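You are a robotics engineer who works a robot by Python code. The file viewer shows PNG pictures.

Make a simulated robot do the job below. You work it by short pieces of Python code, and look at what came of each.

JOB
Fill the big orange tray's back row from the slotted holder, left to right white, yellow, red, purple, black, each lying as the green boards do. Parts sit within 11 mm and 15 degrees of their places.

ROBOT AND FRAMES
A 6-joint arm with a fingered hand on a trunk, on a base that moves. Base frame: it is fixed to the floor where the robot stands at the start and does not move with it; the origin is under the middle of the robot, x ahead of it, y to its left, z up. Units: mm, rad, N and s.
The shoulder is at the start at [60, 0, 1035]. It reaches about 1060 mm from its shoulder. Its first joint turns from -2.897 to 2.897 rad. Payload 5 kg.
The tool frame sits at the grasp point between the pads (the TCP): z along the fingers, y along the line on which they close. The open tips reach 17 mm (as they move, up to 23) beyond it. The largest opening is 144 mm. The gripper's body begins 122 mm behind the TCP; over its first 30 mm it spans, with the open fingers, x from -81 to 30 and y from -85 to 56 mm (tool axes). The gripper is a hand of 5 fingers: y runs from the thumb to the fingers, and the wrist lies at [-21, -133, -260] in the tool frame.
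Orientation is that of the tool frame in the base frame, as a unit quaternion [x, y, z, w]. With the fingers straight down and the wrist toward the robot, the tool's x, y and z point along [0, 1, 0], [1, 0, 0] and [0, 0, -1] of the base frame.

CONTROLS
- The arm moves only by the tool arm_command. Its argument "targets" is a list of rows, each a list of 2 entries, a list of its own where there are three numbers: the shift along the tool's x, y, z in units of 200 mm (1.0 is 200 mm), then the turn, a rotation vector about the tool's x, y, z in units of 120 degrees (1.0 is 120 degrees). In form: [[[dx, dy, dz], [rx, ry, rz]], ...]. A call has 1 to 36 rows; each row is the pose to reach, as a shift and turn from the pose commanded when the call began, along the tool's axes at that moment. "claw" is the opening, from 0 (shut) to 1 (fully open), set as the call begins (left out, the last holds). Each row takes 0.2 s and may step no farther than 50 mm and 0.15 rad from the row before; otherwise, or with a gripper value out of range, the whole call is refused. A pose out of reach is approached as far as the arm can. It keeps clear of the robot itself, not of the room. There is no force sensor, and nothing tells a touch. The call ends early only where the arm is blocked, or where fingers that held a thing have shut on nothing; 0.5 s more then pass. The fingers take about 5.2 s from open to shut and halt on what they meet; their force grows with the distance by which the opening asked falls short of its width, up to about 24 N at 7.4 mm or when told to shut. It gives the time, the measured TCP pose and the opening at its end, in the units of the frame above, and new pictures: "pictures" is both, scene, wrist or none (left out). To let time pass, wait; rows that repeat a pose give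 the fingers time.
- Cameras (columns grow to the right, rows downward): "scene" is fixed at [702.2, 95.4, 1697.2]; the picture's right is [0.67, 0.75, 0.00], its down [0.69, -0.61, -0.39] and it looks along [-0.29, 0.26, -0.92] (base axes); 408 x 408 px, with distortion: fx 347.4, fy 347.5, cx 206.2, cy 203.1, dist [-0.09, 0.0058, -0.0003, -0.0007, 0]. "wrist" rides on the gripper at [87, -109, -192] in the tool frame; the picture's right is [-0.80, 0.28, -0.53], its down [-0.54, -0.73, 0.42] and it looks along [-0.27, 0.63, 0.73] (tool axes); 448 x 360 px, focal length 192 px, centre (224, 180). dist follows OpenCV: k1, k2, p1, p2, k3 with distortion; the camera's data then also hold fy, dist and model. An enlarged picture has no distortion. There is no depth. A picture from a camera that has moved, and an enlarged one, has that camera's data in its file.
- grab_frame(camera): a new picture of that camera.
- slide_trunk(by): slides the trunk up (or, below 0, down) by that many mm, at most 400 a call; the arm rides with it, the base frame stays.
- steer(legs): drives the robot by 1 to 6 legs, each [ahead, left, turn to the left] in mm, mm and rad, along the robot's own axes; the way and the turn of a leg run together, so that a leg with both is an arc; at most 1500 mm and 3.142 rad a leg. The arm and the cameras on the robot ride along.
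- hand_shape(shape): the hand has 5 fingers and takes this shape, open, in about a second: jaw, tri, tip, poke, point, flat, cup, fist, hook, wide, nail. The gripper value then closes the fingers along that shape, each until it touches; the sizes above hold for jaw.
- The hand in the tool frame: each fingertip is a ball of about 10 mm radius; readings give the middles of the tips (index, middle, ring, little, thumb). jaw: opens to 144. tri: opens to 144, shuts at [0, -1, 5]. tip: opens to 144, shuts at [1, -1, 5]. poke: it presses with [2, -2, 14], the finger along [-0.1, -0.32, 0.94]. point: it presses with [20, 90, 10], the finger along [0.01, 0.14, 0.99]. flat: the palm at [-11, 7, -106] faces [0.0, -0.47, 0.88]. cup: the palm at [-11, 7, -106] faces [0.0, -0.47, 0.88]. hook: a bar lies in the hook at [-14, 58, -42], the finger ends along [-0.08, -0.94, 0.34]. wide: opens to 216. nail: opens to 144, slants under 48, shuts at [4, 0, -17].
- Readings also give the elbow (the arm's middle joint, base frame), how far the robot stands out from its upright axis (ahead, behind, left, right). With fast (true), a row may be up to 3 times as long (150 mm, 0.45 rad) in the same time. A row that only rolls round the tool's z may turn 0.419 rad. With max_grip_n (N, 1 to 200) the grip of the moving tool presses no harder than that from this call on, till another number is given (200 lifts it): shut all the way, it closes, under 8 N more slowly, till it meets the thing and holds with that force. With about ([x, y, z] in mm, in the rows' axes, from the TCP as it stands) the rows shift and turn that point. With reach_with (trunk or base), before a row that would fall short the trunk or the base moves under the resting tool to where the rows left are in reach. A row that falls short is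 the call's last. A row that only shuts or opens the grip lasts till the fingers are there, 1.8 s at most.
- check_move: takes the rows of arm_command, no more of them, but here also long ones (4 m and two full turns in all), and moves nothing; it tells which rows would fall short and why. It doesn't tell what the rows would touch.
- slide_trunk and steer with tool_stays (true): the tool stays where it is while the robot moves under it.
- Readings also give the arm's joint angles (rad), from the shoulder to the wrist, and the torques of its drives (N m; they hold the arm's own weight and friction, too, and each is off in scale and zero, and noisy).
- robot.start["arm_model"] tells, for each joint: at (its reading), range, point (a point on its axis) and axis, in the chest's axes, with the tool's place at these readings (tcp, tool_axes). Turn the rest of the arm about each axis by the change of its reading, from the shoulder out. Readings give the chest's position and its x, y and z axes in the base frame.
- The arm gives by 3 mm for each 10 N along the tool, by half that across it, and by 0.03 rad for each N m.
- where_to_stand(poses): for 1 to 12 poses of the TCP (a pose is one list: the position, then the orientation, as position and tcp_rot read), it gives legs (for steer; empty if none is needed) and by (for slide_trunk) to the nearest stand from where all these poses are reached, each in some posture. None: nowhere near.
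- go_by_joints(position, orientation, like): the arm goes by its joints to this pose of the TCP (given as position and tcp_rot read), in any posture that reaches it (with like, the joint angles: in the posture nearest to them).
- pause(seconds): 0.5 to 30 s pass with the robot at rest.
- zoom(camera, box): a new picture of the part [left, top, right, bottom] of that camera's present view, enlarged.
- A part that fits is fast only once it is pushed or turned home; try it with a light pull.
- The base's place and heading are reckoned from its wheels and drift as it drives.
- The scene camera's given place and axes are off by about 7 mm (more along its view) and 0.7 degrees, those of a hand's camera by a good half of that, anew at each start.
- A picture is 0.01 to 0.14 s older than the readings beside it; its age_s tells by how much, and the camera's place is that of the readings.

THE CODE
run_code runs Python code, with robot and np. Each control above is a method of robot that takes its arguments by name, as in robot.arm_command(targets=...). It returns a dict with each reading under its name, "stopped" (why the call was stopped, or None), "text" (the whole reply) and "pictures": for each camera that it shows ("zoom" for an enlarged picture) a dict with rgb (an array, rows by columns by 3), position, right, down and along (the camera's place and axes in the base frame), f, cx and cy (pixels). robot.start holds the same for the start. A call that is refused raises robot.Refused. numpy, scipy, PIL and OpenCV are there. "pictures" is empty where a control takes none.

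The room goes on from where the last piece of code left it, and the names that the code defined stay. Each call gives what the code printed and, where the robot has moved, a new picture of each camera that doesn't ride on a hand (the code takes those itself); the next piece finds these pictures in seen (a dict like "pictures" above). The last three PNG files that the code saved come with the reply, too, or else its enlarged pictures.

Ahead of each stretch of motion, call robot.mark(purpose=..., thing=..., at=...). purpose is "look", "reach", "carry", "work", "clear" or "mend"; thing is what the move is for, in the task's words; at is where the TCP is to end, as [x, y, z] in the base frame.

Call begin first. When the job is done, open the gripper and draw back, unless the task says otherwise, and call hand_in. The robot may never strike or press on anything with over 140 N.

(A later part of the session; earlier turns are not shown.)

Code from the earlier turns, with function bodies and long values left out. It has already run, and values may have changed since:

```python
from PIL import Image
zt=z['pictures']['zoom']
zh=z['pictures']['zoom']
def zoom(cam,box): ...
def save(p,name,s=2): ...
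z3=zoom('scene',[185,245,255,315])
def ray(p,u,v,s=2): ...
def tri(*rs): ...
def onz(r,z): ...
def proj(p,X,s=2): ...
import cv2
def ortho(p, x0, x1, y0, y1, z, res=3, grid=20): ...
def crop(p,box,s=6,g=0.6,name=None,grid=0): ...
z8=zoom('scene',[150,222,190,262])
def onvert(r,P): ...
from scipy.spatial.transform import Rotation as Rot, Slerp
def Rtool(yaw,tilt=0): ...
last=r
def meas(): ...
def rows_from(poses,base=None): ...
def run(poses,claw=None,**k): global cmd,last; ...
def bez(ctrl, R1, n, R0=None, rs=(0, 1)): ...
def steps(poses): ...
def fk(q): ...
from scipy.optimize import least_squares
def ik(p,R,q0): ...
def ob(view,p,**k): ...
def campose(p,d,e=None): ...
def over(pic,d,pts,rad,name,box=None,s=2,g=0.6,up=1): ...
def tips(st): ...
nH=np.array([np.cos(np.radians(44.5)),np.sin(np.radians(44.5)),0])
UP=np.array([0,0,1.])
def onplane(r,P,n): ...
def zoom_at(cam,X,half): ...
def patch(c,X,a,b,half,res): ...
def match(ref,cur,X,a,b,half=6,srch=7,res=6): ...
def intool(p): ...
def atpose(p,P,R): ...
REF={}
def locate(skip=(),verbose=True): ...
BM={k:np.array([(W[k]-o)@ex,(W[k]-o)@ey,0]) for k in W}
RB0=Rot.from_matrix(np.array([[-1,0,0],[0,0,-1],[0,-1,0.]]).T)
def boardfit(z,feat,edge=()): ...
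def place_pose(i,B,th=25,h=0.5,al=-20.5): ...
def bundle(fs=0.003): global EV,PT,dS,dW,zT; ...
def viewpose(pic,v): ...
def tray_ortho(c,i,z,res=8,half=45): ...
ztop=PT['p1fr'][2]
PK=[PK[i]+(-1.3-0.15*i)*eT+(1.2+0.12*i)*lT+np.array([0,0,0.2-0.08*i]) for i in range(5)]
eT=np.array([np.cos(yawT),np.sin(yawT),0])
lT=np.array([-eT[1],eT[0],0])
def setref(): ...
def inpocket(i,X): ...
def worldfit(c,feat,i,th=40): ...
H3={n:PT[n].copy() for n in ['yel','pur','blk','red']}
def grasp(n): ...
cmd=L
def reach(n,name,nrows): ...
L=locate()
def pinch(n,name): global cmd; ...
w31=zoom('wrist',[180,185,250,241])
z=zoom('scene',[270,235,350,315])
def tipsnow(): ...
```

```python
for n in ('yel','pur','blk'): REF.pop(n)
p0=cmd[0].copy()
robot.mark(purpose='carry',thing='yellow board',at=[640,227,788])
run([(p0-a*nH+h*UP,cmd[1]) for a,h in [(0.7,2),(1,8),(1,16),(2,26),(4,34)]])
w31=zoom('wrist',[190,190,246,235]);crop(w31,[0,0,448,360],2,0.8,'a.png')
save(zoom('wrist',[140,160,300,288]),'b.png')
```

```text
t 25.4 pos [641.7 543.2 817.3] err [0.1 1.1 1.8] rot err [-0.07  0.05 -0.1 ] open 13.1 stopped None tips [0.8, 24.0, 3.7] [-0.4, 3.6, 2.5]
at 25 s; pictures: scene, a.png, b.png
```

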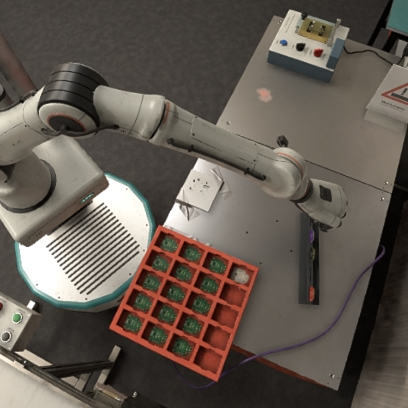

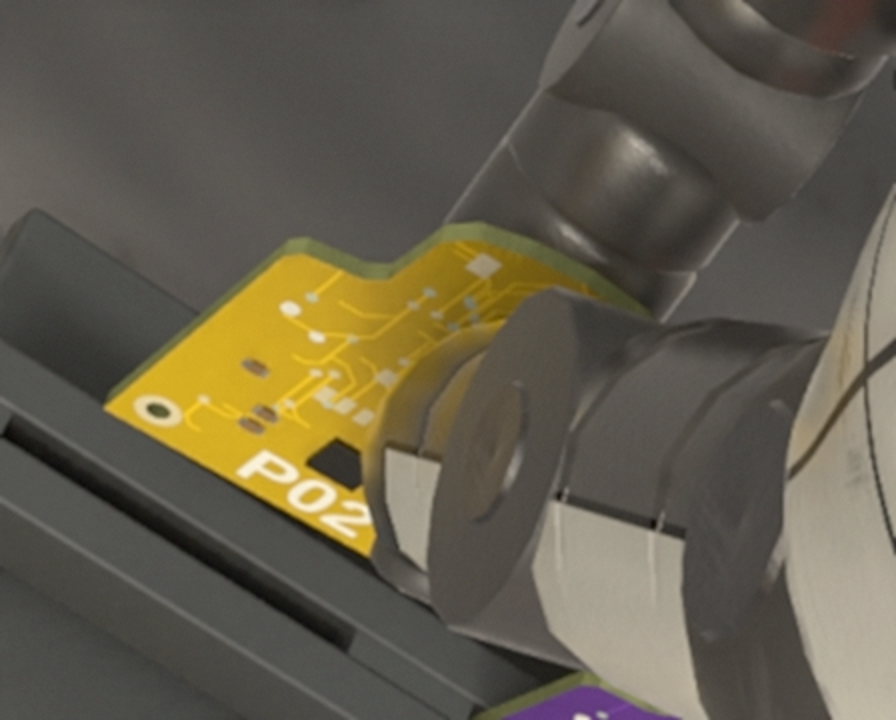

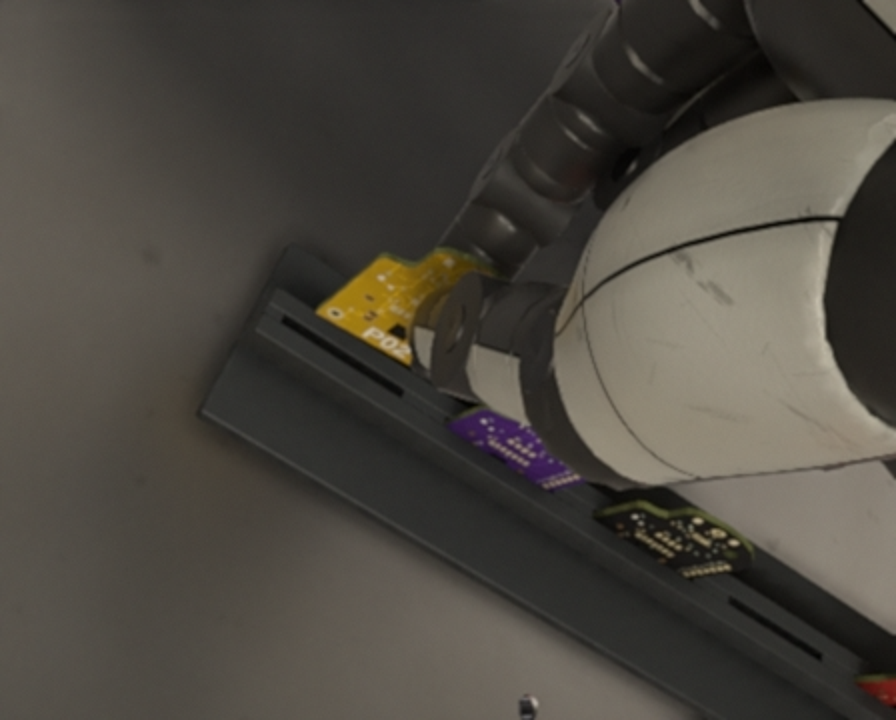

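```python
def boardfit(z,feat,edge=(),y0=None):
    c=intool(z)
    if y0 is None: y0=(last['fingertips'][0][1]+last['fingertips'][4][1])/2-0.4
    def pose(x): 
        R=Rot.from_rotvec(x[3:])*RB0;return x[:3]-R.apply([0,37,0]),R
    def f(x):
        t,R=pose(x);res=[(proj(c,t+R.apply(BM[k]))[0]-uv)/(1.5 if k[0] in 'hpdH' else 3) for k,uv in feat.items()]
        a,b=proj(c,t+R.apply([BM['bl'],BM['br']]));d=(b-a)/np.linalg.norm(b-a)
        res.append(np.array([(d[0]*(e[1]-a[1])-d[1]*(e[0]-a[0]))/1.5 for e in edge]))
        res.append(x[3:]/0.3);res.append((x[:3]-[3.5,y0,0])/[3,1,3])
        return np.concatenate(res)
    s=least_squares(f,np.array([3,y0,0,0,0,0.]),x_scale='jac');t,R=pose(s.x)
    print('board: pinch pt',s.x[:3].round(1),'rot',np.degrees(s.x[3:]).round(1),'bottom mid',t.round(1),'res',s.fun.round(1))
    return t,R
B=boardfit(w31,dict(bl=(103,408),h1=(158,411),notch_o=(286,255),tl=(448,240),padL=(483,265),dot1=(290,308),dot2=(317,337)),[(370,557)])
def hover(i,name,n):
    Hv=place_pose(i,B,th=24,h=30,al=-19.5);E=place_pose(i,B,th=24,al=-19.5)
    robot.mark(purpose='carry',thing=name,at=E[0].round().tolist())
    P=bez([cmd[0]+30*UP-35*nH,Hv[0]+50*UP,Hv[0]],Hv[1],n);print(steps(P));return P
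run(hover(1,'yellow board',13))
L=locate()
w31=zoom('wrist',[190,190,246,235]);crop(w31,[0,0,448,360],2,0.8,'a.png')
w32=zoom('wrist',[150,165,270,261]);tray_ortho(atpose(w32,*L),1,ztop).save('b.png')
```

```text
board: pinch pt [ 3.8 13.6 -1.4] rot [ 6.6 -0.3 -1. ] bottom mid [ 3.6  9.4 35.4] res [ 0.6 -0.2 -0.4  0.3  0.2 -0.6  0.   0.4 -0.1  0.  -0.  -0.   0.   0.1  0.1  0.4 -0.  -0.1  0.1  0.2 -0.5]
(np.float64(38.171871306497486), 0.05369011083162048)
t 28.3 pos [636.4 225.  818.9] err [-1.1 -2.   3.2] rot err [ 0.34 -0.13 -0.23] open 12.8 stopped None tips [2.3, 23.2, 4.3] [1.0, 5.7, 2.2]
locate [('tI', 0.88), ('tJ', 0.9), ('c1c', 0.97), ('c2c', 0.97), ('c3c', 0.95), ('c3b', 0.9), ('c4c', 0.96), ('c5c', 0.94)] res [ 0.3 -0.2 -0.4 -0.4  0.2 -0.2  0.3 -0.3 -0.2  0.2  0.6 -0.3 -0.9  0.1 -0.2  0.7] 
  true [638.3 226.9 818.9] -meas [ 1.9  1.9 -0. ] [ 0.05 -0.03 -0.02] -cmd [ 0.8 -0.1  3.1]
at 28 s; pictures: scene, a.png, b.png
```

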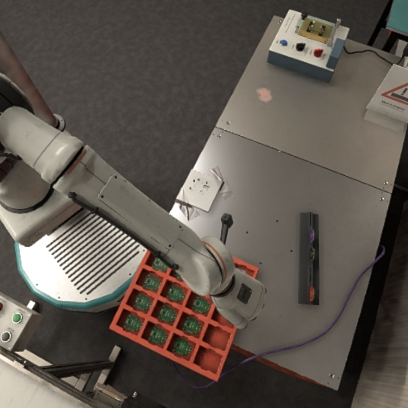

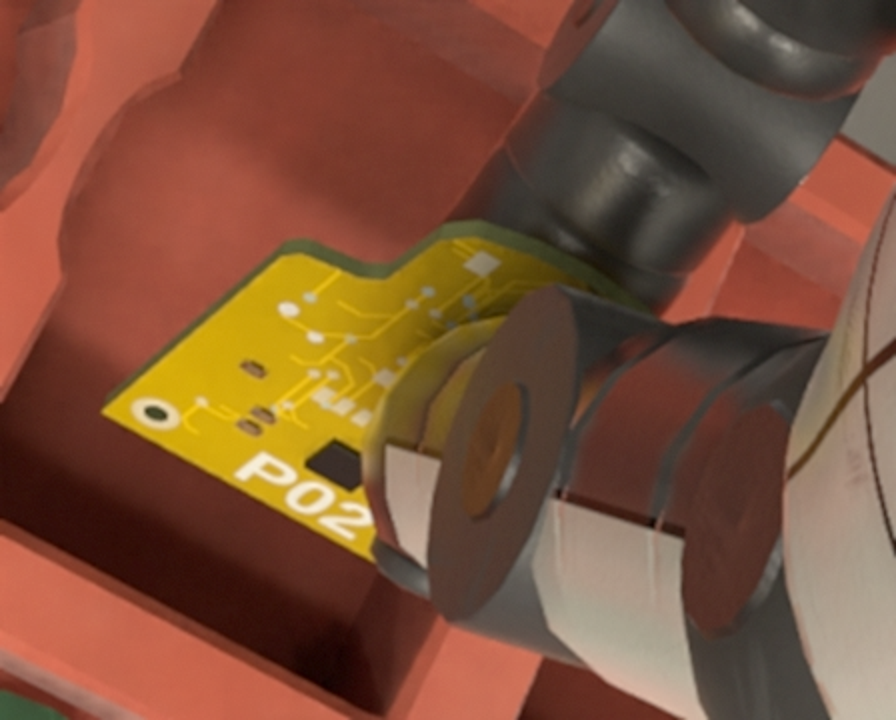

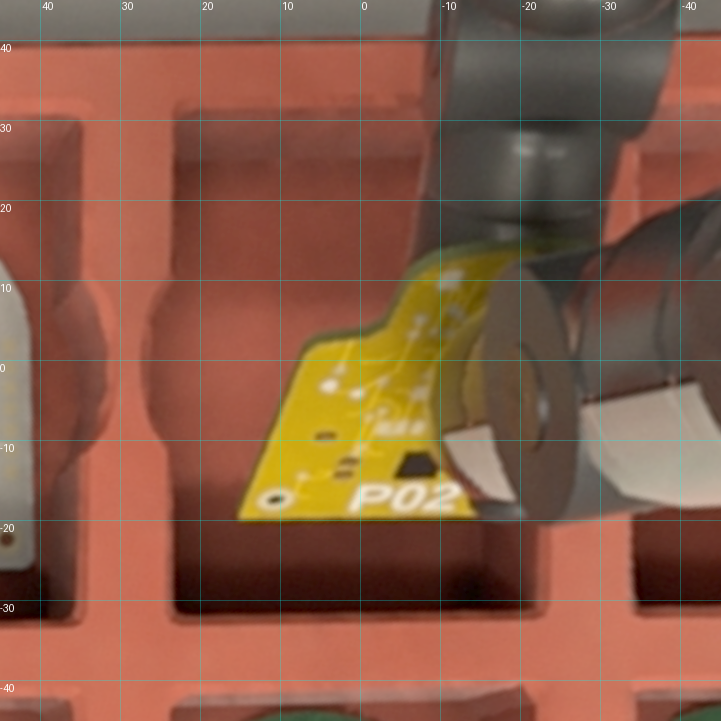

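```python
B=boardfit(w31,dict(bl=(101,411),h1=(156,413),notch_o=(284,256),tl=(446,238),padL=(481,263),dot1=(288,309),dot2=(315,337)),[(372,560)])
def lower(i,name,th=24):
    global cmd,L
    cmd=L;E=place_pose(i,B,th=th,h=0.3,al=-19.5)
    robot.mark(purpose='carry',thing=name,at=E[0].round().tolist())
    run(bez([E[0]+24*UP,E[0]+20*UP,E[0]],E[1],6,rs=(0,0.5)))
    L=locate(verbose=False)
    piv=inpocket(i,L[0]+L[1].apply(B[0]+B[1].apply([0,0,-2.6])))[0];print('pivot',piv);return piv
def release(i,piv,up=3):
    global cmd,L
    cmd=L;p0=cmd[0]+np.clip(-19.5-piv[0],-1.5,1.5)*eT-np.clip(piv[2]-0.5,0,2)*UP
    run([(p0+a*eT+h*UP,cmd[1]) for a,h in [(0,0),(0,0),(0,0.15*up),(0.3,0.5*up),(0.8,up)]],claw=0.17)
    z=zoom('wrist',[180,185,255,245]);crop(z,[0,0,448,360],2,0.7,'a.png')
    L=locate(verbose=False);print(inpocket(i,L[0]+L[1].apply(last['fingertips']))[[0,4]]);return z
piv=lower(1,'yellow board',28)
if abs(piv[0]+19.5)<3 and abs(piv[1])<2.5 and abs(piv[2])<3: w31=release(1,piv,5)
```

```text
board: pinch pt [ 3.7 14.2 -0.6] rot [ 7.2 -0.3 -1.4] bottom mid [ 3.4  9.5 36.1] res [ 0.5 -0.2 -0.4  0.5  0.3 -0.9  0.   0.6 -0.1  0.1  0.  -0.4  0.   0.2  0.2  0.4 -0.  -0.1  0.1  0.1 -0.2]
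t 29.8 pos [639.6 228.5 788.2] err [0.1 0.3 1.4] rot err [-0.11  0.08 -0.04] open 13.7 stopped None tips [1.0, 22.9, 3.9] [0.3, 5.3, 1.1]
pivot [-17.6   0.8   1.1]
t 31.3 pos [639.5 228.5 791.2] err [-0.7 -0.9 -0.8] rot err [0.07 0.05 0.12] open 28.7 stopped None tips [0.0, 28.4, 6.0] [-0.4, -23.1, 4.4]
[[  6.8  -4.   26.2]
 [-40.8  -3.3  45.8]]
at 32 s; pictures: scene, a.png
```

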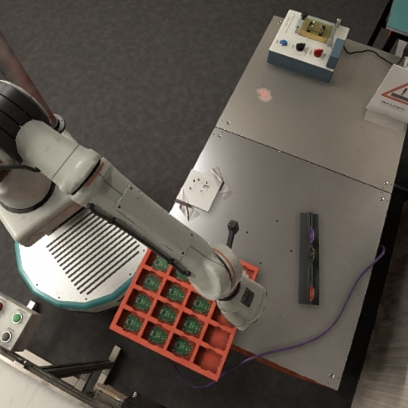

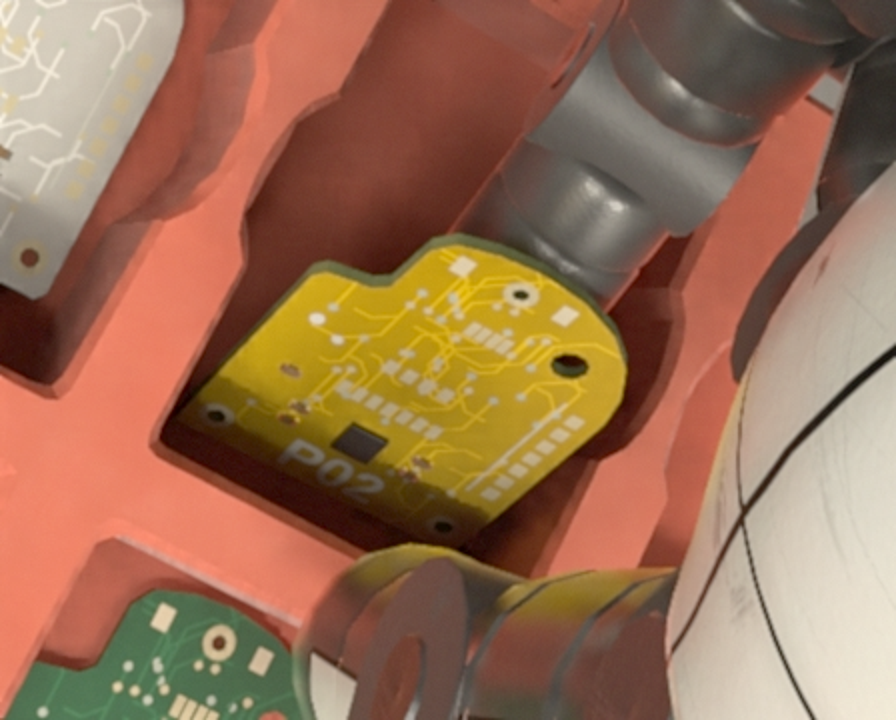

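```python
worldfit(atpose(w31,*L),dict(h1=(217,415),h2=(443,527),h3=(521,295),padL=(462,266),padR=(566,316),H=(569,364),dot1=(317,319),dot2=(337,340)),1)
w33=zoom('wrist',[180,185,255,245]);crop(w33,[0,0,448,360],2,0.7,'a.png');print(tipsnow())
```

```text
bl,br,top [[-27.2, 17.8, 3.2], [-25.5, -19.9, 2.8], [0.9, -2.1, 41.7]] tilt 35.0 res 1.0
[[  0.3  22.5   7.6]
 [-13.1  -7.2 -64.5]
 [-35.4 -10.6 -77. ]
 [-51.5 -12.2 -86. ]
 [ -0.6 -23.6   6.8]]
at 32 s; pictures: scene, a.png
```

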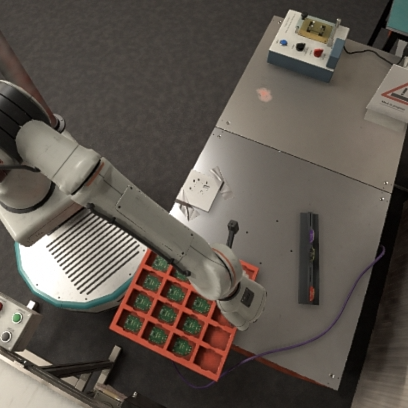

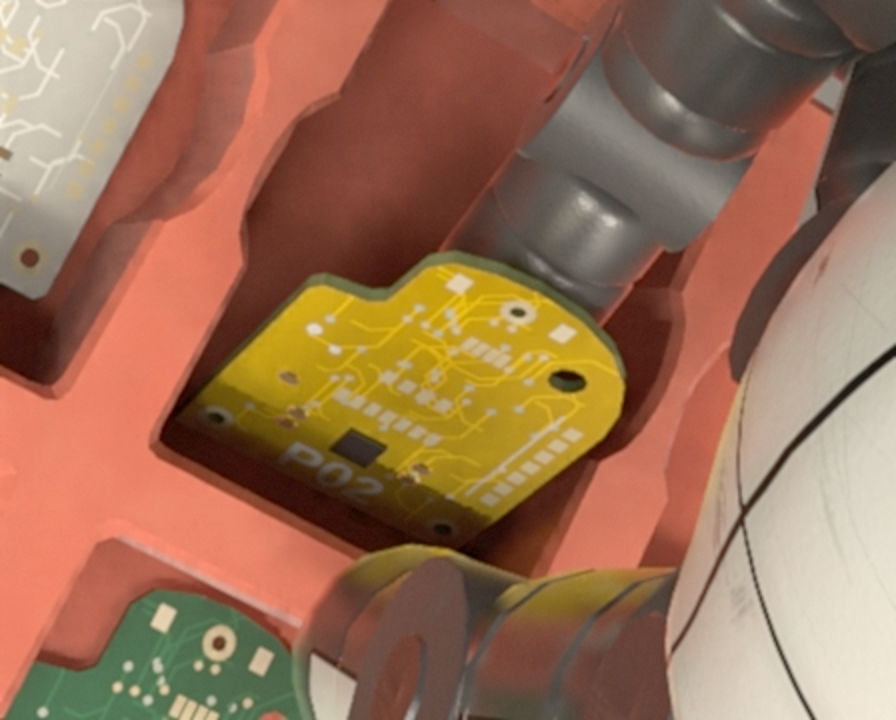

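```python
cmd=L;p0=cmd[0].copy()
robot.mark(purpose='clear',thing='yellow board',at=(p0+29*eT+17*UP).round().tolist())
run([(p0+a*eT+h*UP,cmd[1]) for a,h in [(3,0),(8,0),(13,0.5),(18,2),(22,4),(26,8),(29,17)]])
L=locate()
w31=zoom('wrist',[170,195,250,259])
tray_ortho(atpose(w31,*L),1,750.6).save('a.png')
zz=zoom('scene',[277,215,337,275]);zz2=zoom('scene',[280,252,340,312])
wz={n:zoom_at('wrist',PT[n],30) for n in ('pur','blk','red')}
im=Image.new('RGB',(1632,816));im.paste(Image.fromarray(zz['rgb']).resize((816,816),Image.BICUBIC),(0,0));im.paste(Image.fromarray(zz2['rgb']).resize((816,816),Image.BICUBIC),(816,0));im.save('b.png')
im=Image.new('RGB',(1344,360))
for k,n in enumerate(wz): im.paste(Image.fromarray(wz[n]['rgb']),(448*k,0))
im.save('c.png');Lz=L
```

```text
t 33.6 pos [663.9 240.  807.2] err [-2.3 -0.4  0.3] rot err [0.   0.05 0.11] open 22.6 stopped None tips [0.6, 22.9, 5.9] [-0.2, -23.0, 5.5]
locate [('tI', 0.96), ('tJ', 0.88), ('tD', 0.92), ('c1c', 0.81), ('c2c', 0.81), ('c3c', 0.76), ('c3b', 0.89), ('c4c', 0.93), ('c5c', 0.92)] res [ 0.1 -0.1 -0.1 -0.1 -0.5  1.1  0.5 -1.   0.1 -0.4  0.3 -0.6  0.4 -0.  -1.1 -0.1  0.2  1.4] 
  true [664.9 240.8 807.2] -meas [1.  0.8 0. ] [-0.04 -0.04  0.11] -cmd [-1.2  0.3  0.3]
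at 34 s; pictures: scene, a.png, b.png, c.png
```

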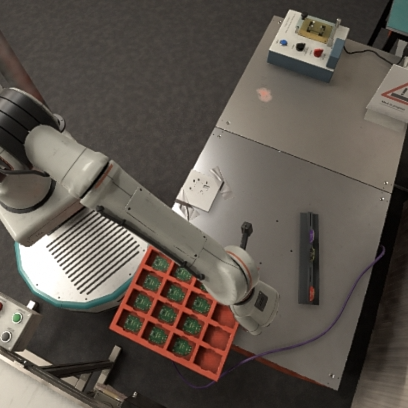

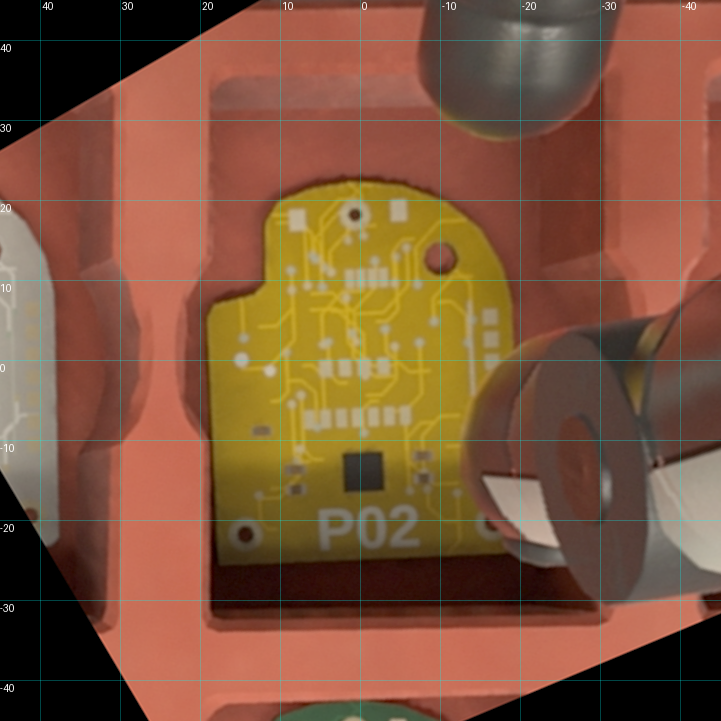

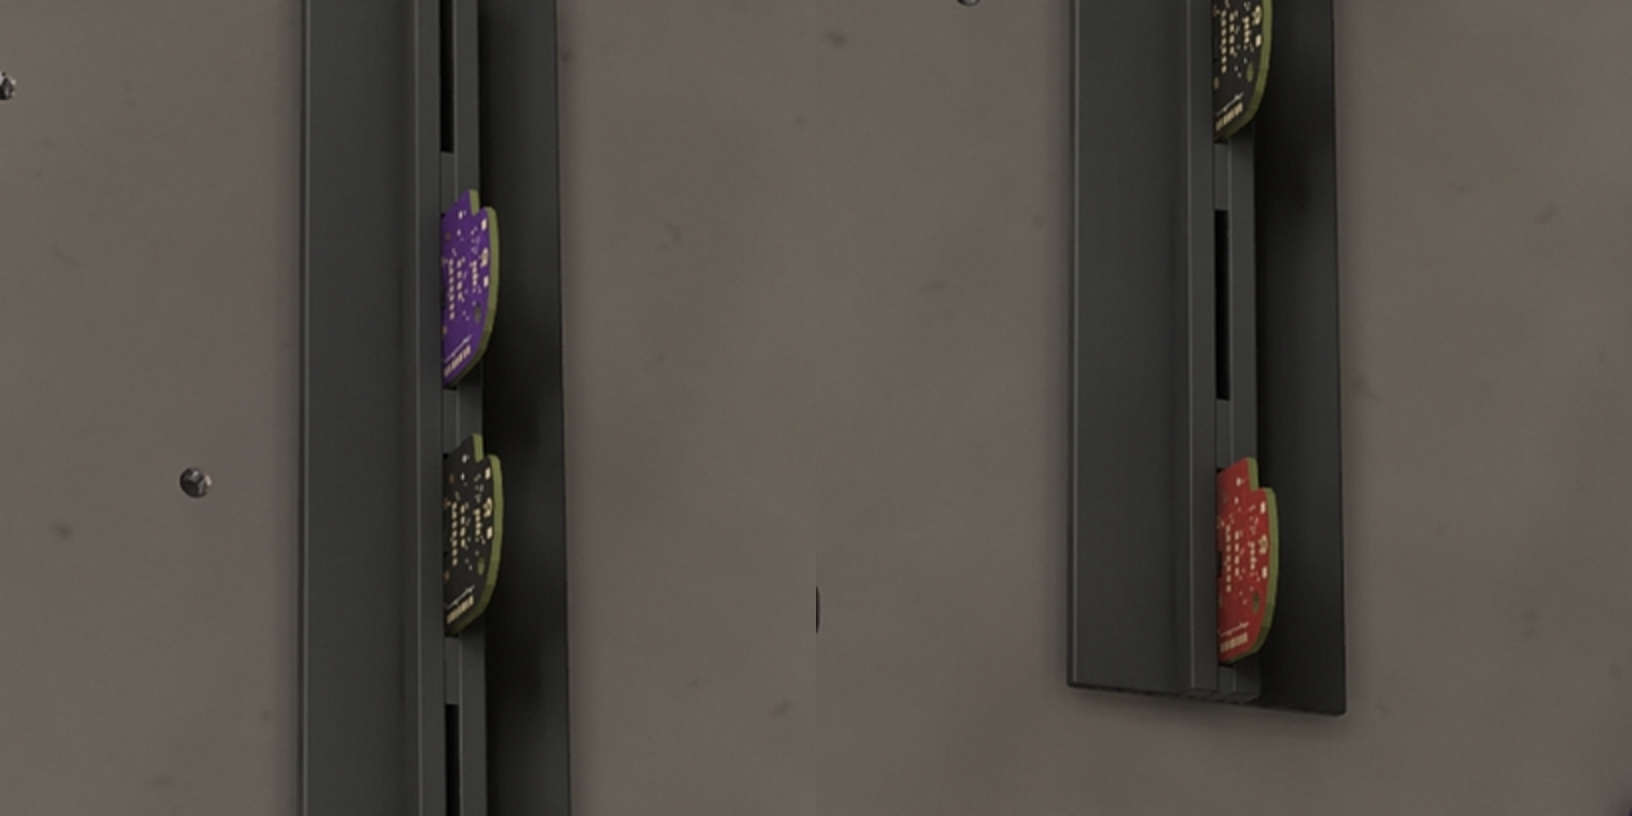

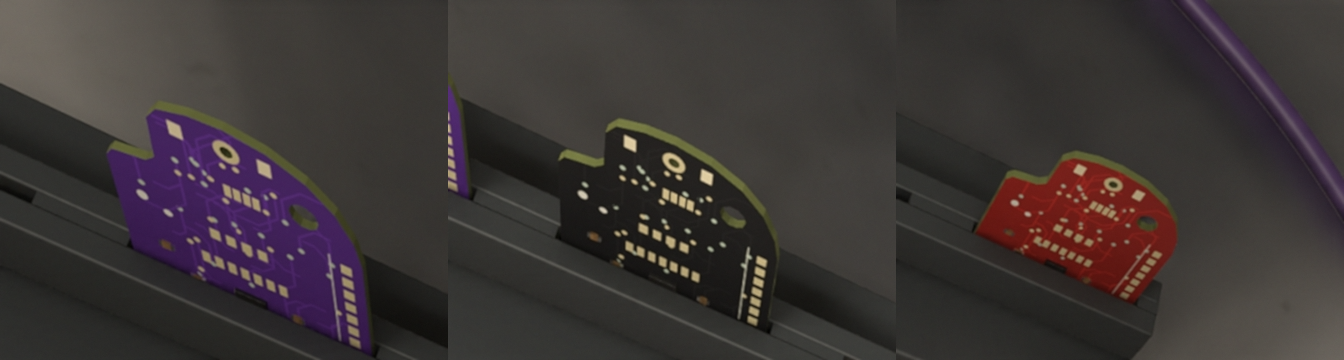

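```python
for n,s,uv,wv in [('pur',zz,(485,256),(226,152)),('blk',zz,(489,506),(673-448,163)),('red',zz2,(1264-816,543),(1113-896,184))]:
    X,e=tri(ray(campose(s,dS),*uv),ray(atpose(wz[n],*Lz),*wv,1));print(n,X,e,X-H3[n]);H3[n]=X;PT[n]=X
d=H3['pur']-H3['red'];yawH=np.degrees(np.arctan2(-d[0],d[1]));print(yawH)
nH=np.array([np.cos(np.radians(yawH)),np.sin(np.radians(yawH)),0]);lH=np.array([-nH[1],nH[0],0]);Rp=Rtool(yawH)
for n in ('pur','blk','red'): REF[n]=(atpose(wz[n],*Lz),lH,UP)
# all greens
czt=campose(zt,dS);c3=campose(z3,dS)
ctr=PT['c2c']-20*eT;T=patch(c3,ctr,-lT,-eT,16,4).astype(np.float32);T=cv2.GaussianBlur(T,(0,0),1.5)
eS=np.array([np.cos(np.radians(24.0)),np.sin(np.radians(24.0)),0])
A1=np.mean([onz(ray(campose(z8,dS),*v),ztop) for v in [(226,180),(632,355),(500,654),(86,476)]],0);rowv=(PK[0]-A1)/3;rowv[2]=0;print('row',rowv,np.linalg.norm(rowv))
for r_ in (1,2,3):
    o=[]
    for i in range(5):
        X=PK[i]-r_*rowv+2.4*UP;I=patch(czt,X,-lT,-eT,28,4).astype(np.float32)
        m=cv2.matchTemplate(I,T,cv2.TM_CCOEFF_NORMED);j,k=np.unravel_index(m.argmax(),m.shape)
        o.append((float(20-(j/4-12)),float(-(k/4-12)),round(float(m.max()),2)))
    print(o)
```

```text
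pur [685.5 514.5 788.1] [0.1, 0.1] [5.276 5.583 1.1  ]
blk [721.6 474.8 787.6] [0.0, 0.0] [3.679 4.347 0.6  ]
red [793.6 394.6 787.7] [0.0, 0.0] [0.163 1.297 0.7  ]
42.037335408153545
row [66.796 29.943  0.   ] 73.20069509800518
[(26.0, 0.25, 0.91), (26.0, 0.25, 0.91), (26.25, 0.25, 0.91), (24.25, -0.0, 0.92), (21.5, -0.0, 0.87)]
[(21.0, 2.5, 0.88), (20.0, 0.5, 0.81), (24.0, 0.25, 0.91), (26.25, 0.25, 0.92), (26.25, -0.75, 0.88)]
[(23.75, 0.5, 0.84), (25.75, -2.0, 0.87), (26.0, -0.5, 0.85), (26.25, 0.5, 0.89), (26.0, -0.5, 0.82)]
at 34 s; pictures: none, as the robot has not moved
```

```python
cmd=L
def grasp(n): return H3[n]-Rp.apply([3.3,0,-5.5])
P=reach('red','red board',12)
run(P,claw=0.14,max_grip_n=200)
L=locate()
print('h3 in tool',L[1].inv().apply(H3['red']-L[0]))
w31=zoom('wrist',[180,190,250,246]);crop(w31,[0,0,448,360],2,0.7,'a.png');print(proj(atpose(w31,*L),PT['red']),last['fingertips'])
```

```text
(np.float64(31.275821919426235), 0.07042781221634091)
[[-90.0, -17.0, 36.0], [-59.0, -12.0, 41.0], [-28.0, -7.0, 43.0], [1.0, -2.0, 40.0], [19.0, 1.0, 23.0], [22.0, 2.0, 3.0], [22.0, 2.0, -11.0], [22.0, 2.0, -16.0]]
t 36.2 pos [795.4 391.6 784.4] err [-0.4 -0.5  2.2] rot err [-0.26 -0.01  0.2 ] open 20.7 stopped None tips [0.0, 19.4, 5.9] [0.4, -21.0, 4.1]
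locate [('tC', 0.77), ('tK', 0.89), ('tJ', 0.95), ('pur', 0.97), ('blk', 0.98), ('red', 0.91)] res [-0.4 -0.7 -1.4  0.4 -0.4  0.2  0.  -0.1  0.5 -0.2  1.1  1. ] 
  true [795.4 392.8 783.3] -meas [ 0.   1.2 -1.1] [-0.01  0.15  0.12] -cmd [-0.4  0.6  1.1]
h3 in tool [ 2.605 -0.119 -4.425]
[[534.316 389.859]] [[0.0, 19.4, 5.9], [-11.6, -5.7, -67.4], [-34.7, -10.2, -77.7], [-51.1, -11.8, -87.9], [0.4, -21.0, 4.1]]
at 36 s; pictures: scene, a.png
```

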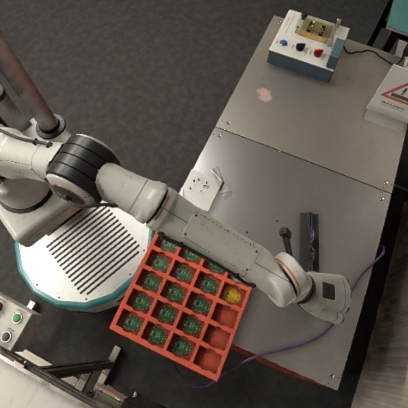

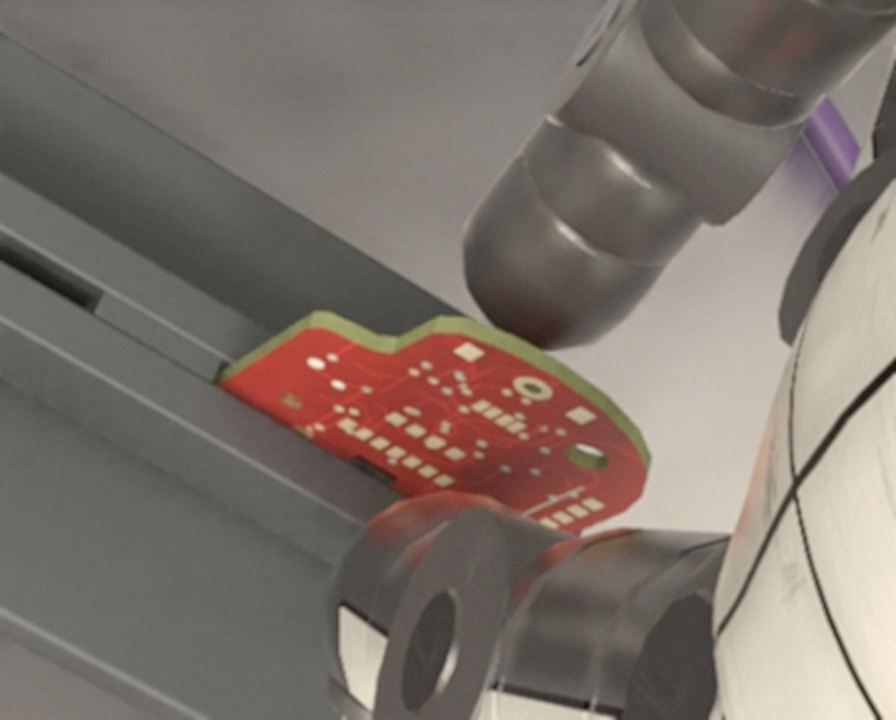

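```python
def pinch(n,name):
    global cmd
    cmd=L;G=H3[n]-L[1].apply([3.0,0.2,-5.5]);robot.mark(purpose='reach',thing=name,at=G.round().tolist())
    run([(G,L[1])]*3,claw=0.085,max_grip_n=200)
    f=np.array(last['fingertips'])
    if abs(f[0,1]+f[4,1])/2<4 and f[0,1]-f[4,1]<30:
        run([(G,L[1])]*3,claw=0,max_grip_n=10)
    z=zoom('wrist',[190,202,240,242]);crop(z,[0,0,448,360],2,0.8,'a.png');print('expected h3',proj(intool(z),np.array([3.0,0.2,-5.5])));return z
w31=pinch('red','red board')
```

```text
t 37.3 pos [796.6 391.7 782. ] err [ 1.1 -0.6 -0.2] rot err [-0.11 -0.09  0.12] open 10.9 stopped None tips [1.8, 16.0, 6.2] [-0.4, -17.9, 4.4]
expected h3 [[573.619 318.646]]
at 37 s; pictures: scene, a.png
```

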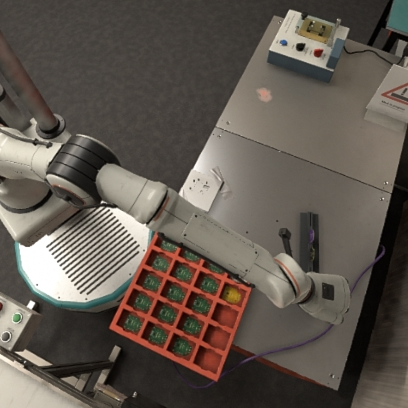

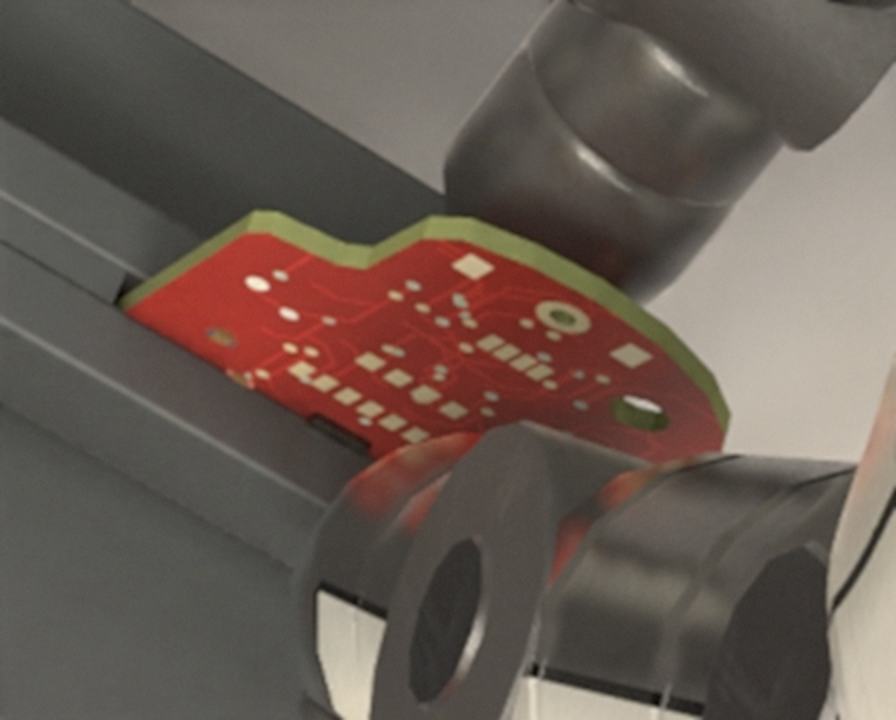

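```python
run([cmd]*4,claw=0,max_grip_n=10)
w31=zoom('wrist',[190,202,240,242]);crop(w31,[0,0,448,360],2,0.8,'a.png');print(last['fingertips'])
```

```text
t 38.8 pos [796.6 391.8 782. ] err [ 1.1 -0.5 -0.2] rot err [-0.11 -0.09  0.12] open 0.3 stopped None tips [1.7, 8.5, 5.5] [-0.4, -9.0, 3.8]
[[1.7, 8.5, 5.5], [-11.9, -5.3, -78.6], [-34.7, -8.4, -89.7], [-52.4, -9.4, -97.9], [-0.4, -9.0, 3.8]]
at 39 s; pictures: scene, a.png
```

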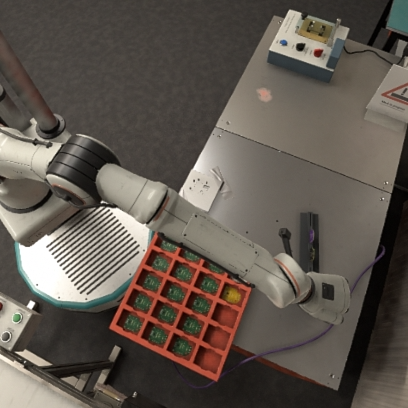

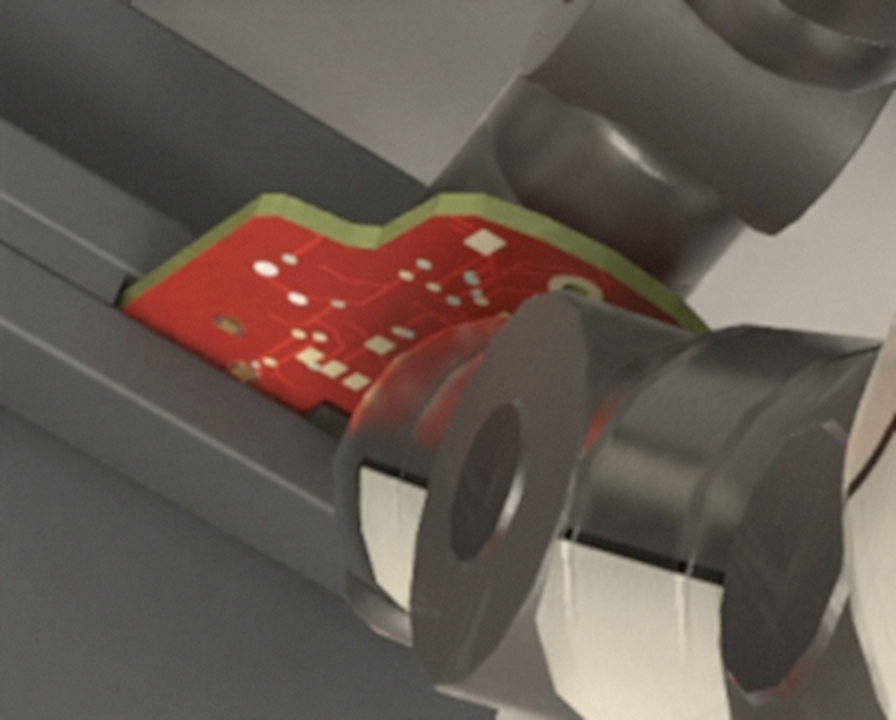

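```python
def boardfit(z,feat,edge=(),y0=None):
    c=intool(z)
    if y0 is None: y0=(last['fingertips'][0][1]+last['fingertips'][4][1])/2+1.0
    def pose(x): 
        R=Rot.from_rotvec(x[3:])*RB0;return x[:3]-R.apply([0,37,0]),R
    def f(x):
        t,R=pose(x);res=[(proj(c,t+R.apply(BM[k]))[0]-uv)/(1.5 if k[0] in 'hpdH' else 3) for k,uv in feat.items()]
        a,b=proj(c,t+R.apply([BM['bl'],BM['br']]));d=(b-a)/np.linalg.norm(b-a)
        res.append(np.array([(d[0]*(e[1]-a[1])-d[1]*(e[0]-a[0]))/1.5 for e in edge]))
        res.append(x[3:]/0.3);res.append((x[:3]-[3.3,y0,0])/[1.5,1.3,1.2])
        return np.concatenate(res)
    s=least_squares(f,np.array([3,y0,0,0,0,0.]),x_scale='jac');t,R=pose(s.x)
    print('board: pinch pt',s.x[:3].round(1),'rot',np.degrees(s.x[3:]).round(1),'bottom mid',t.round(1),'res',s.fun.round(1))
    return t,R
AL=-18.8
def liftcarry(i,name,n):
    global B,cmd
    R=Rot.from_rotvec(np.radians([5,-1,-4]))*RB0;B=(np.array([3.3,1.5,0])-R.apply([0,37,0]),R)
    Hv=place_pose(i,B,th=24,h=30,al=AL);E=place_pose(i,B,th=24,al=AL)
    robot.mark(purpose='carry',thing=name,at=E[0].round().tolist())
    p0,R0=cmd;P=[(p0-a*nH+h*UP,R0) for a,h in [(0.3,2),(0.7,8),(1,16)]]
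    from math import comb
    C=np.array([P[-1][0],P[-1][0]+45*UP,Hv[0]+55*UP,Hv[0]]);tt=np.linspace(0,1,400)
    Bz=sum(comb(3,k)*(tt**k*(1-tt)**(3-k))[:,None]*C[k] for k in range(4));S=np.r_[0,np.cumsum(np.linalg.norm(np.diff(Bz,axis=0),axis=1))]
    sl=Slerp([0,1],Rot.concatenate([R0,Hv[1]]))
    for k in range(1,n+1):
        t=k/n;s=S[-1]*t*t*(3-2*t)+9*n*t*(1-t)**2;q=np.clip((t-0.1)/0.9,0,1)
        P.append((np.array([np.interp(s,S,Bz[:,j]) for j in range(3)]),sl(q*q*(3-2*q))))
    print(steps(P));return P
run(liftcarry(2,'red board',11))
L=locate(skip=('red',))
w31=zoom('wrist',[190,202,240,242]);crop(w31,[0,0,448,360],2,0.7,'a.png')
w32=zoom('wrist',[150,165,270,261]);tray_ortho(atpose(w32,*L),2,ztop).save('b.png');REF.pop('red');
```

```text
(np.float64(34.48231738789701), 0.07467358446978681)
t 41.9 pos [675.5 181.8 813.1] err [ 1.8  1.3 -0.3] rot err [-0.02  0.02 -0.03] open 0.3 stopped None tips [1.7, 8.5, 5.5] [-0.3, -8.4, 3.8]
locate [('tI', 0.92), ('tJ', 0.9), ('c1c', 0.97), ('c2c', 0.97), ('c3c', 0.97), ('c3b', 0.91), ('c4c', 0.98), ('c5c', 0.97), ('blk', 0.98)] res [-0.6 -0.6 -0.  -0.1 -0.1  0.3  0.4 -0.2  0.2 -0.   0.4 -0.2 -1.   0.2 -0.   0.4  0.2 -0.1] 
  true [675.9 181.7 812.5] -meas [ 0.4 -0.1 -0.6] [0.03 0.01 0.11] -cmd [ 2.1  1.2 -1. ]
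at 42 s; pictures: scene, a.png, b.png
```

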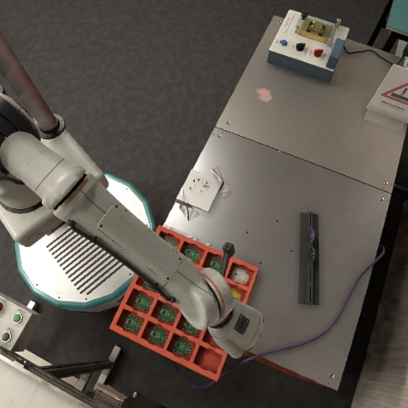

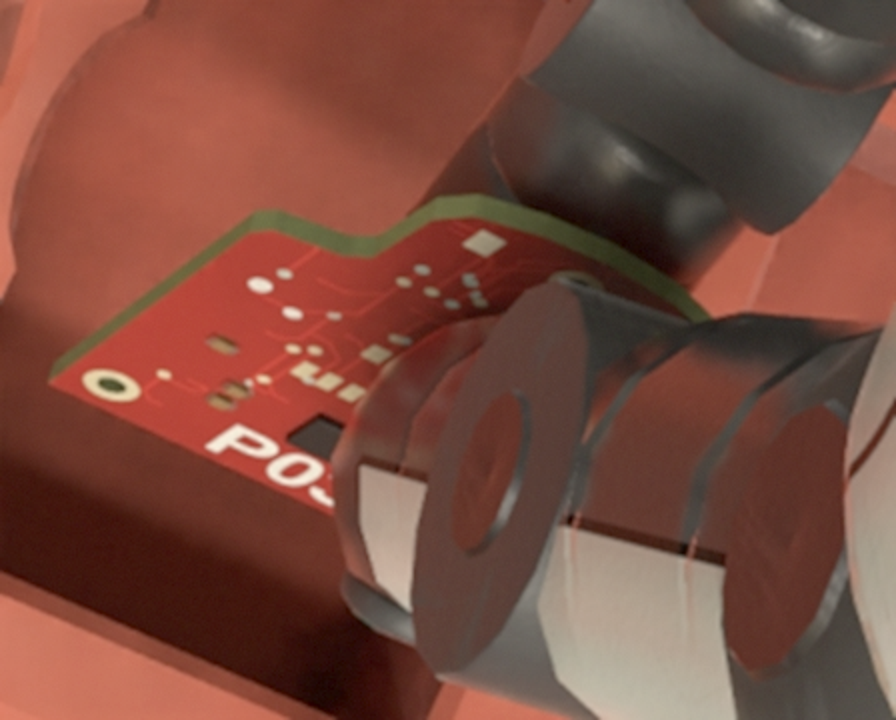

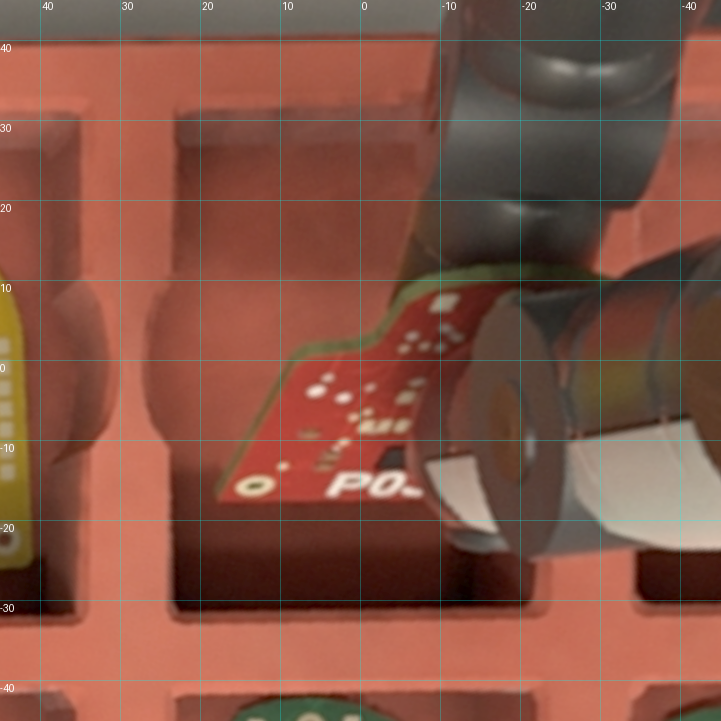

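```python
B=boardfit(w31,dict(bl=(48,381),h1=(111,385),notch_o=(254,230),tl=(440,218),padL=(484,243),dot1=(260,285),dot2=(292,313)),[(330,517)])
def lower(i,name,th=24):
    global cmd,L
    cmd=L;E=place_pose(i,B,th=th,h=0.0,al=AL)
    robot.mark(purpose='carry',thing=name,at=E[0].round().tolist())
    run(bez([E[0]+24*UP,E[0]+20*UP,E[0]],E[1],6,rs=(0,0.5)))
    L=locate(verbose=False)
    z=zoom('wrist',[190,202,240,242]);crop(z,[0,0,448,360],2,0.7,'b.png')
    piv=inpocket(i,L[0]+L[1].apply(B[0]+B[1].apply([0,0,-2.6])))[0];print('pivot',piv);return piv
def release(i,piv,up=3):
    global cmd,L
    cmd=L;p0=cmd[0]+np.clip(AL-piv[0],-1.5,1.5)*eT-np.clip(piv[2]-0.2,0,2)*UP
    run([(p0+a*eT+h*UP,cmd[1]) for a,h in [(0,0),(0,0),(0,0.1*up),(0.3,0.5*up),(0.8,up)]],claw=0.17)
    z=zoom('wrist',[180,185,255,245]);crop(z,[0,0,448,360],2,0.7,'a.png')
    L=locate(verbose=False);print(inpocket(i,L[0]+L[1].apply(last['fingertips']))[[0,4]]);return z
piv=lower(2,'red board')
if abs(piv[0]-AL)<2.5 and abs(piv[1])<2.5 and abs(piv[2])<3: w31=release(2,piv)
```

```text
board: pinch pt [ 3.6  1.6 -0.5] rot [ 4.9  0.7 -4.5] bottom mid [ 4.  -1.6 36.4] res [ 0.4  0.  -0.5  0.4  0.4 -0.3  0.7  0.4 -0.8  0.2  0.2 -0.6  0.3  0.2  0.2  0.3  0.  -0.3  0.2  0.4 -0.4]
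t 43.4 pos [674.4 178.  784.1] err [ 0.8 -2.1  1. ] rot err [-0.2  -0.16  0.17] open 0.3 stopped None tips [1.7, 8.5, 5.5] [-0.3, -8.4, 3.8]
pivot [-18.4  -1.4  -0. ]
t 45.7 pos [673.6 178.3 786.3] err [-1.2 -0.9  0.2] rot err [-0.05  0.15  0.02] open 23.4 stopped None tips [1.3, 22.4, 5.8] [0.0, -24.4, 4.3]
[[ 10.4  -5.3  25. ]
 [-33.4  -2.9  41.5]]
at 46 s; pictures: scene, b.png, a.png
```

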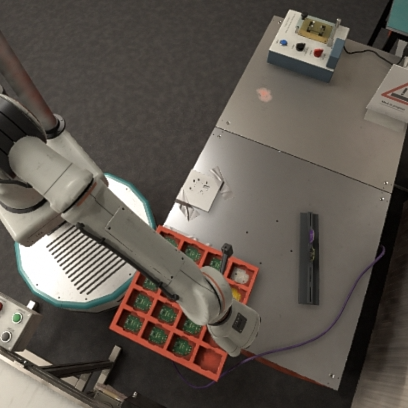

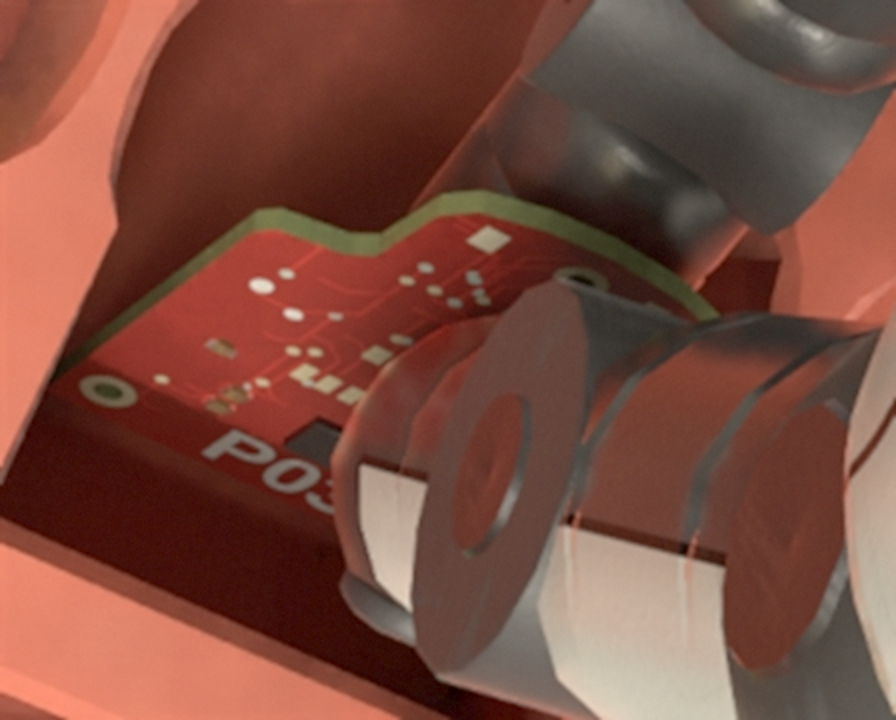

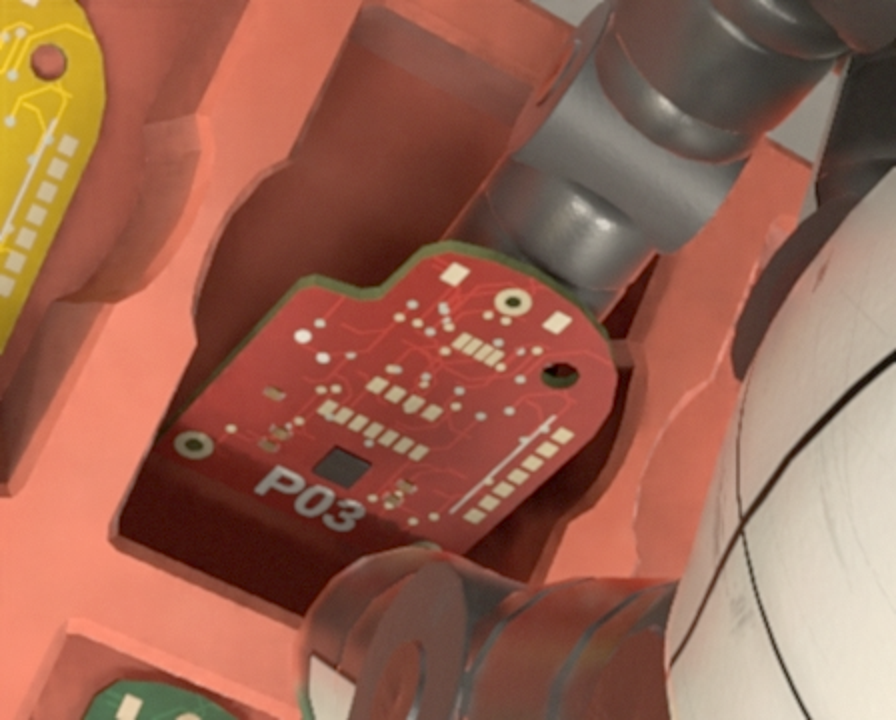

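```python
def worldfit(c,feat,i,th=40):
    t=np.radians(th);R0=Rot.from_matrix(np.stack([-lT,np.sin(t)*eT+np.cos(t)*UP,-np.cos(t)*eT+np.sin(t)*UP],1))
    def pose(x): return PK[i]-21*eT+1.7*UP+x[:3],R0*Rot.from_rotvec(x[3:])
    def f(x):
        t,R=pose(x);return np.concatenate([(proj(c,t+R.apply(BM[k]))[0]-uv)/(1.5 if k[0] in 'hpd' else 3) for k,uv in feat.items()]+[x[:3]/[10,10,0.7],x[3:]/0.5])
    s=least_squares(f,np.zeros(6),x_scale='jac');t,R=pose(s.x)
    piv=inpocket(i,t+R.apply([0,0,-2.6]))[0]
    print('pivot',piv,'bl,br,top',inpocket(i,t+R.apply([BM['bl'],BM['br'],BM['t2']])).tolist(),'tilt',np.degrees(np.arccos(R.apply([0,1,0])[2])).round(1),'res',np.abs(s.fun).max().round(1))
    return piv
piv=worldfit(atpose(w31,*L),dict(h1=(194,445),h3=(513,301),padL=(455,274),padR=(557,322),H=(559,374),dot1=(302,336),dot2=(323,357)),2)
def letdown(name):
    global cmd
    cmd=L;p0=cmd[0].copy()
    robot.mark(purpose='clear',thing=name,at=(p0+23*eT+18*UP).round().tolist())
    run([(p0+a*eT+h*UP,cmd[1]) for a,h in [(3,1),(7,2.5),(11,4.5),(15,6.5),(19,10),(23,18)]])
if piv[0]<-17:
    letdown('red board')
    L=locate(verbose=False)
    w31=zoom('wrist',[170,195,250,259]);tray_ortho(atpose(w31,*L),2,750.5).save('a.png')
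```

```text
pivot [-18.7  -1.    0.3] bl,br,top [[-21.0, 17.8, 2.3], [-20.4, -20.0, 1.5], [8.8, -3.4, 38.8]] tilt 38.5 res 0.9
t 47.4 pos [693.4 186.8 805.3] err [-0.8 -1.5  1.5] rot err [-0.08 -0.05  0.05] open 23.4 stopped None tips [1.3, 22.4, 5.8] [0.0, -24.4, 4.3]
at 47 s; pictures: scene, a.png
```

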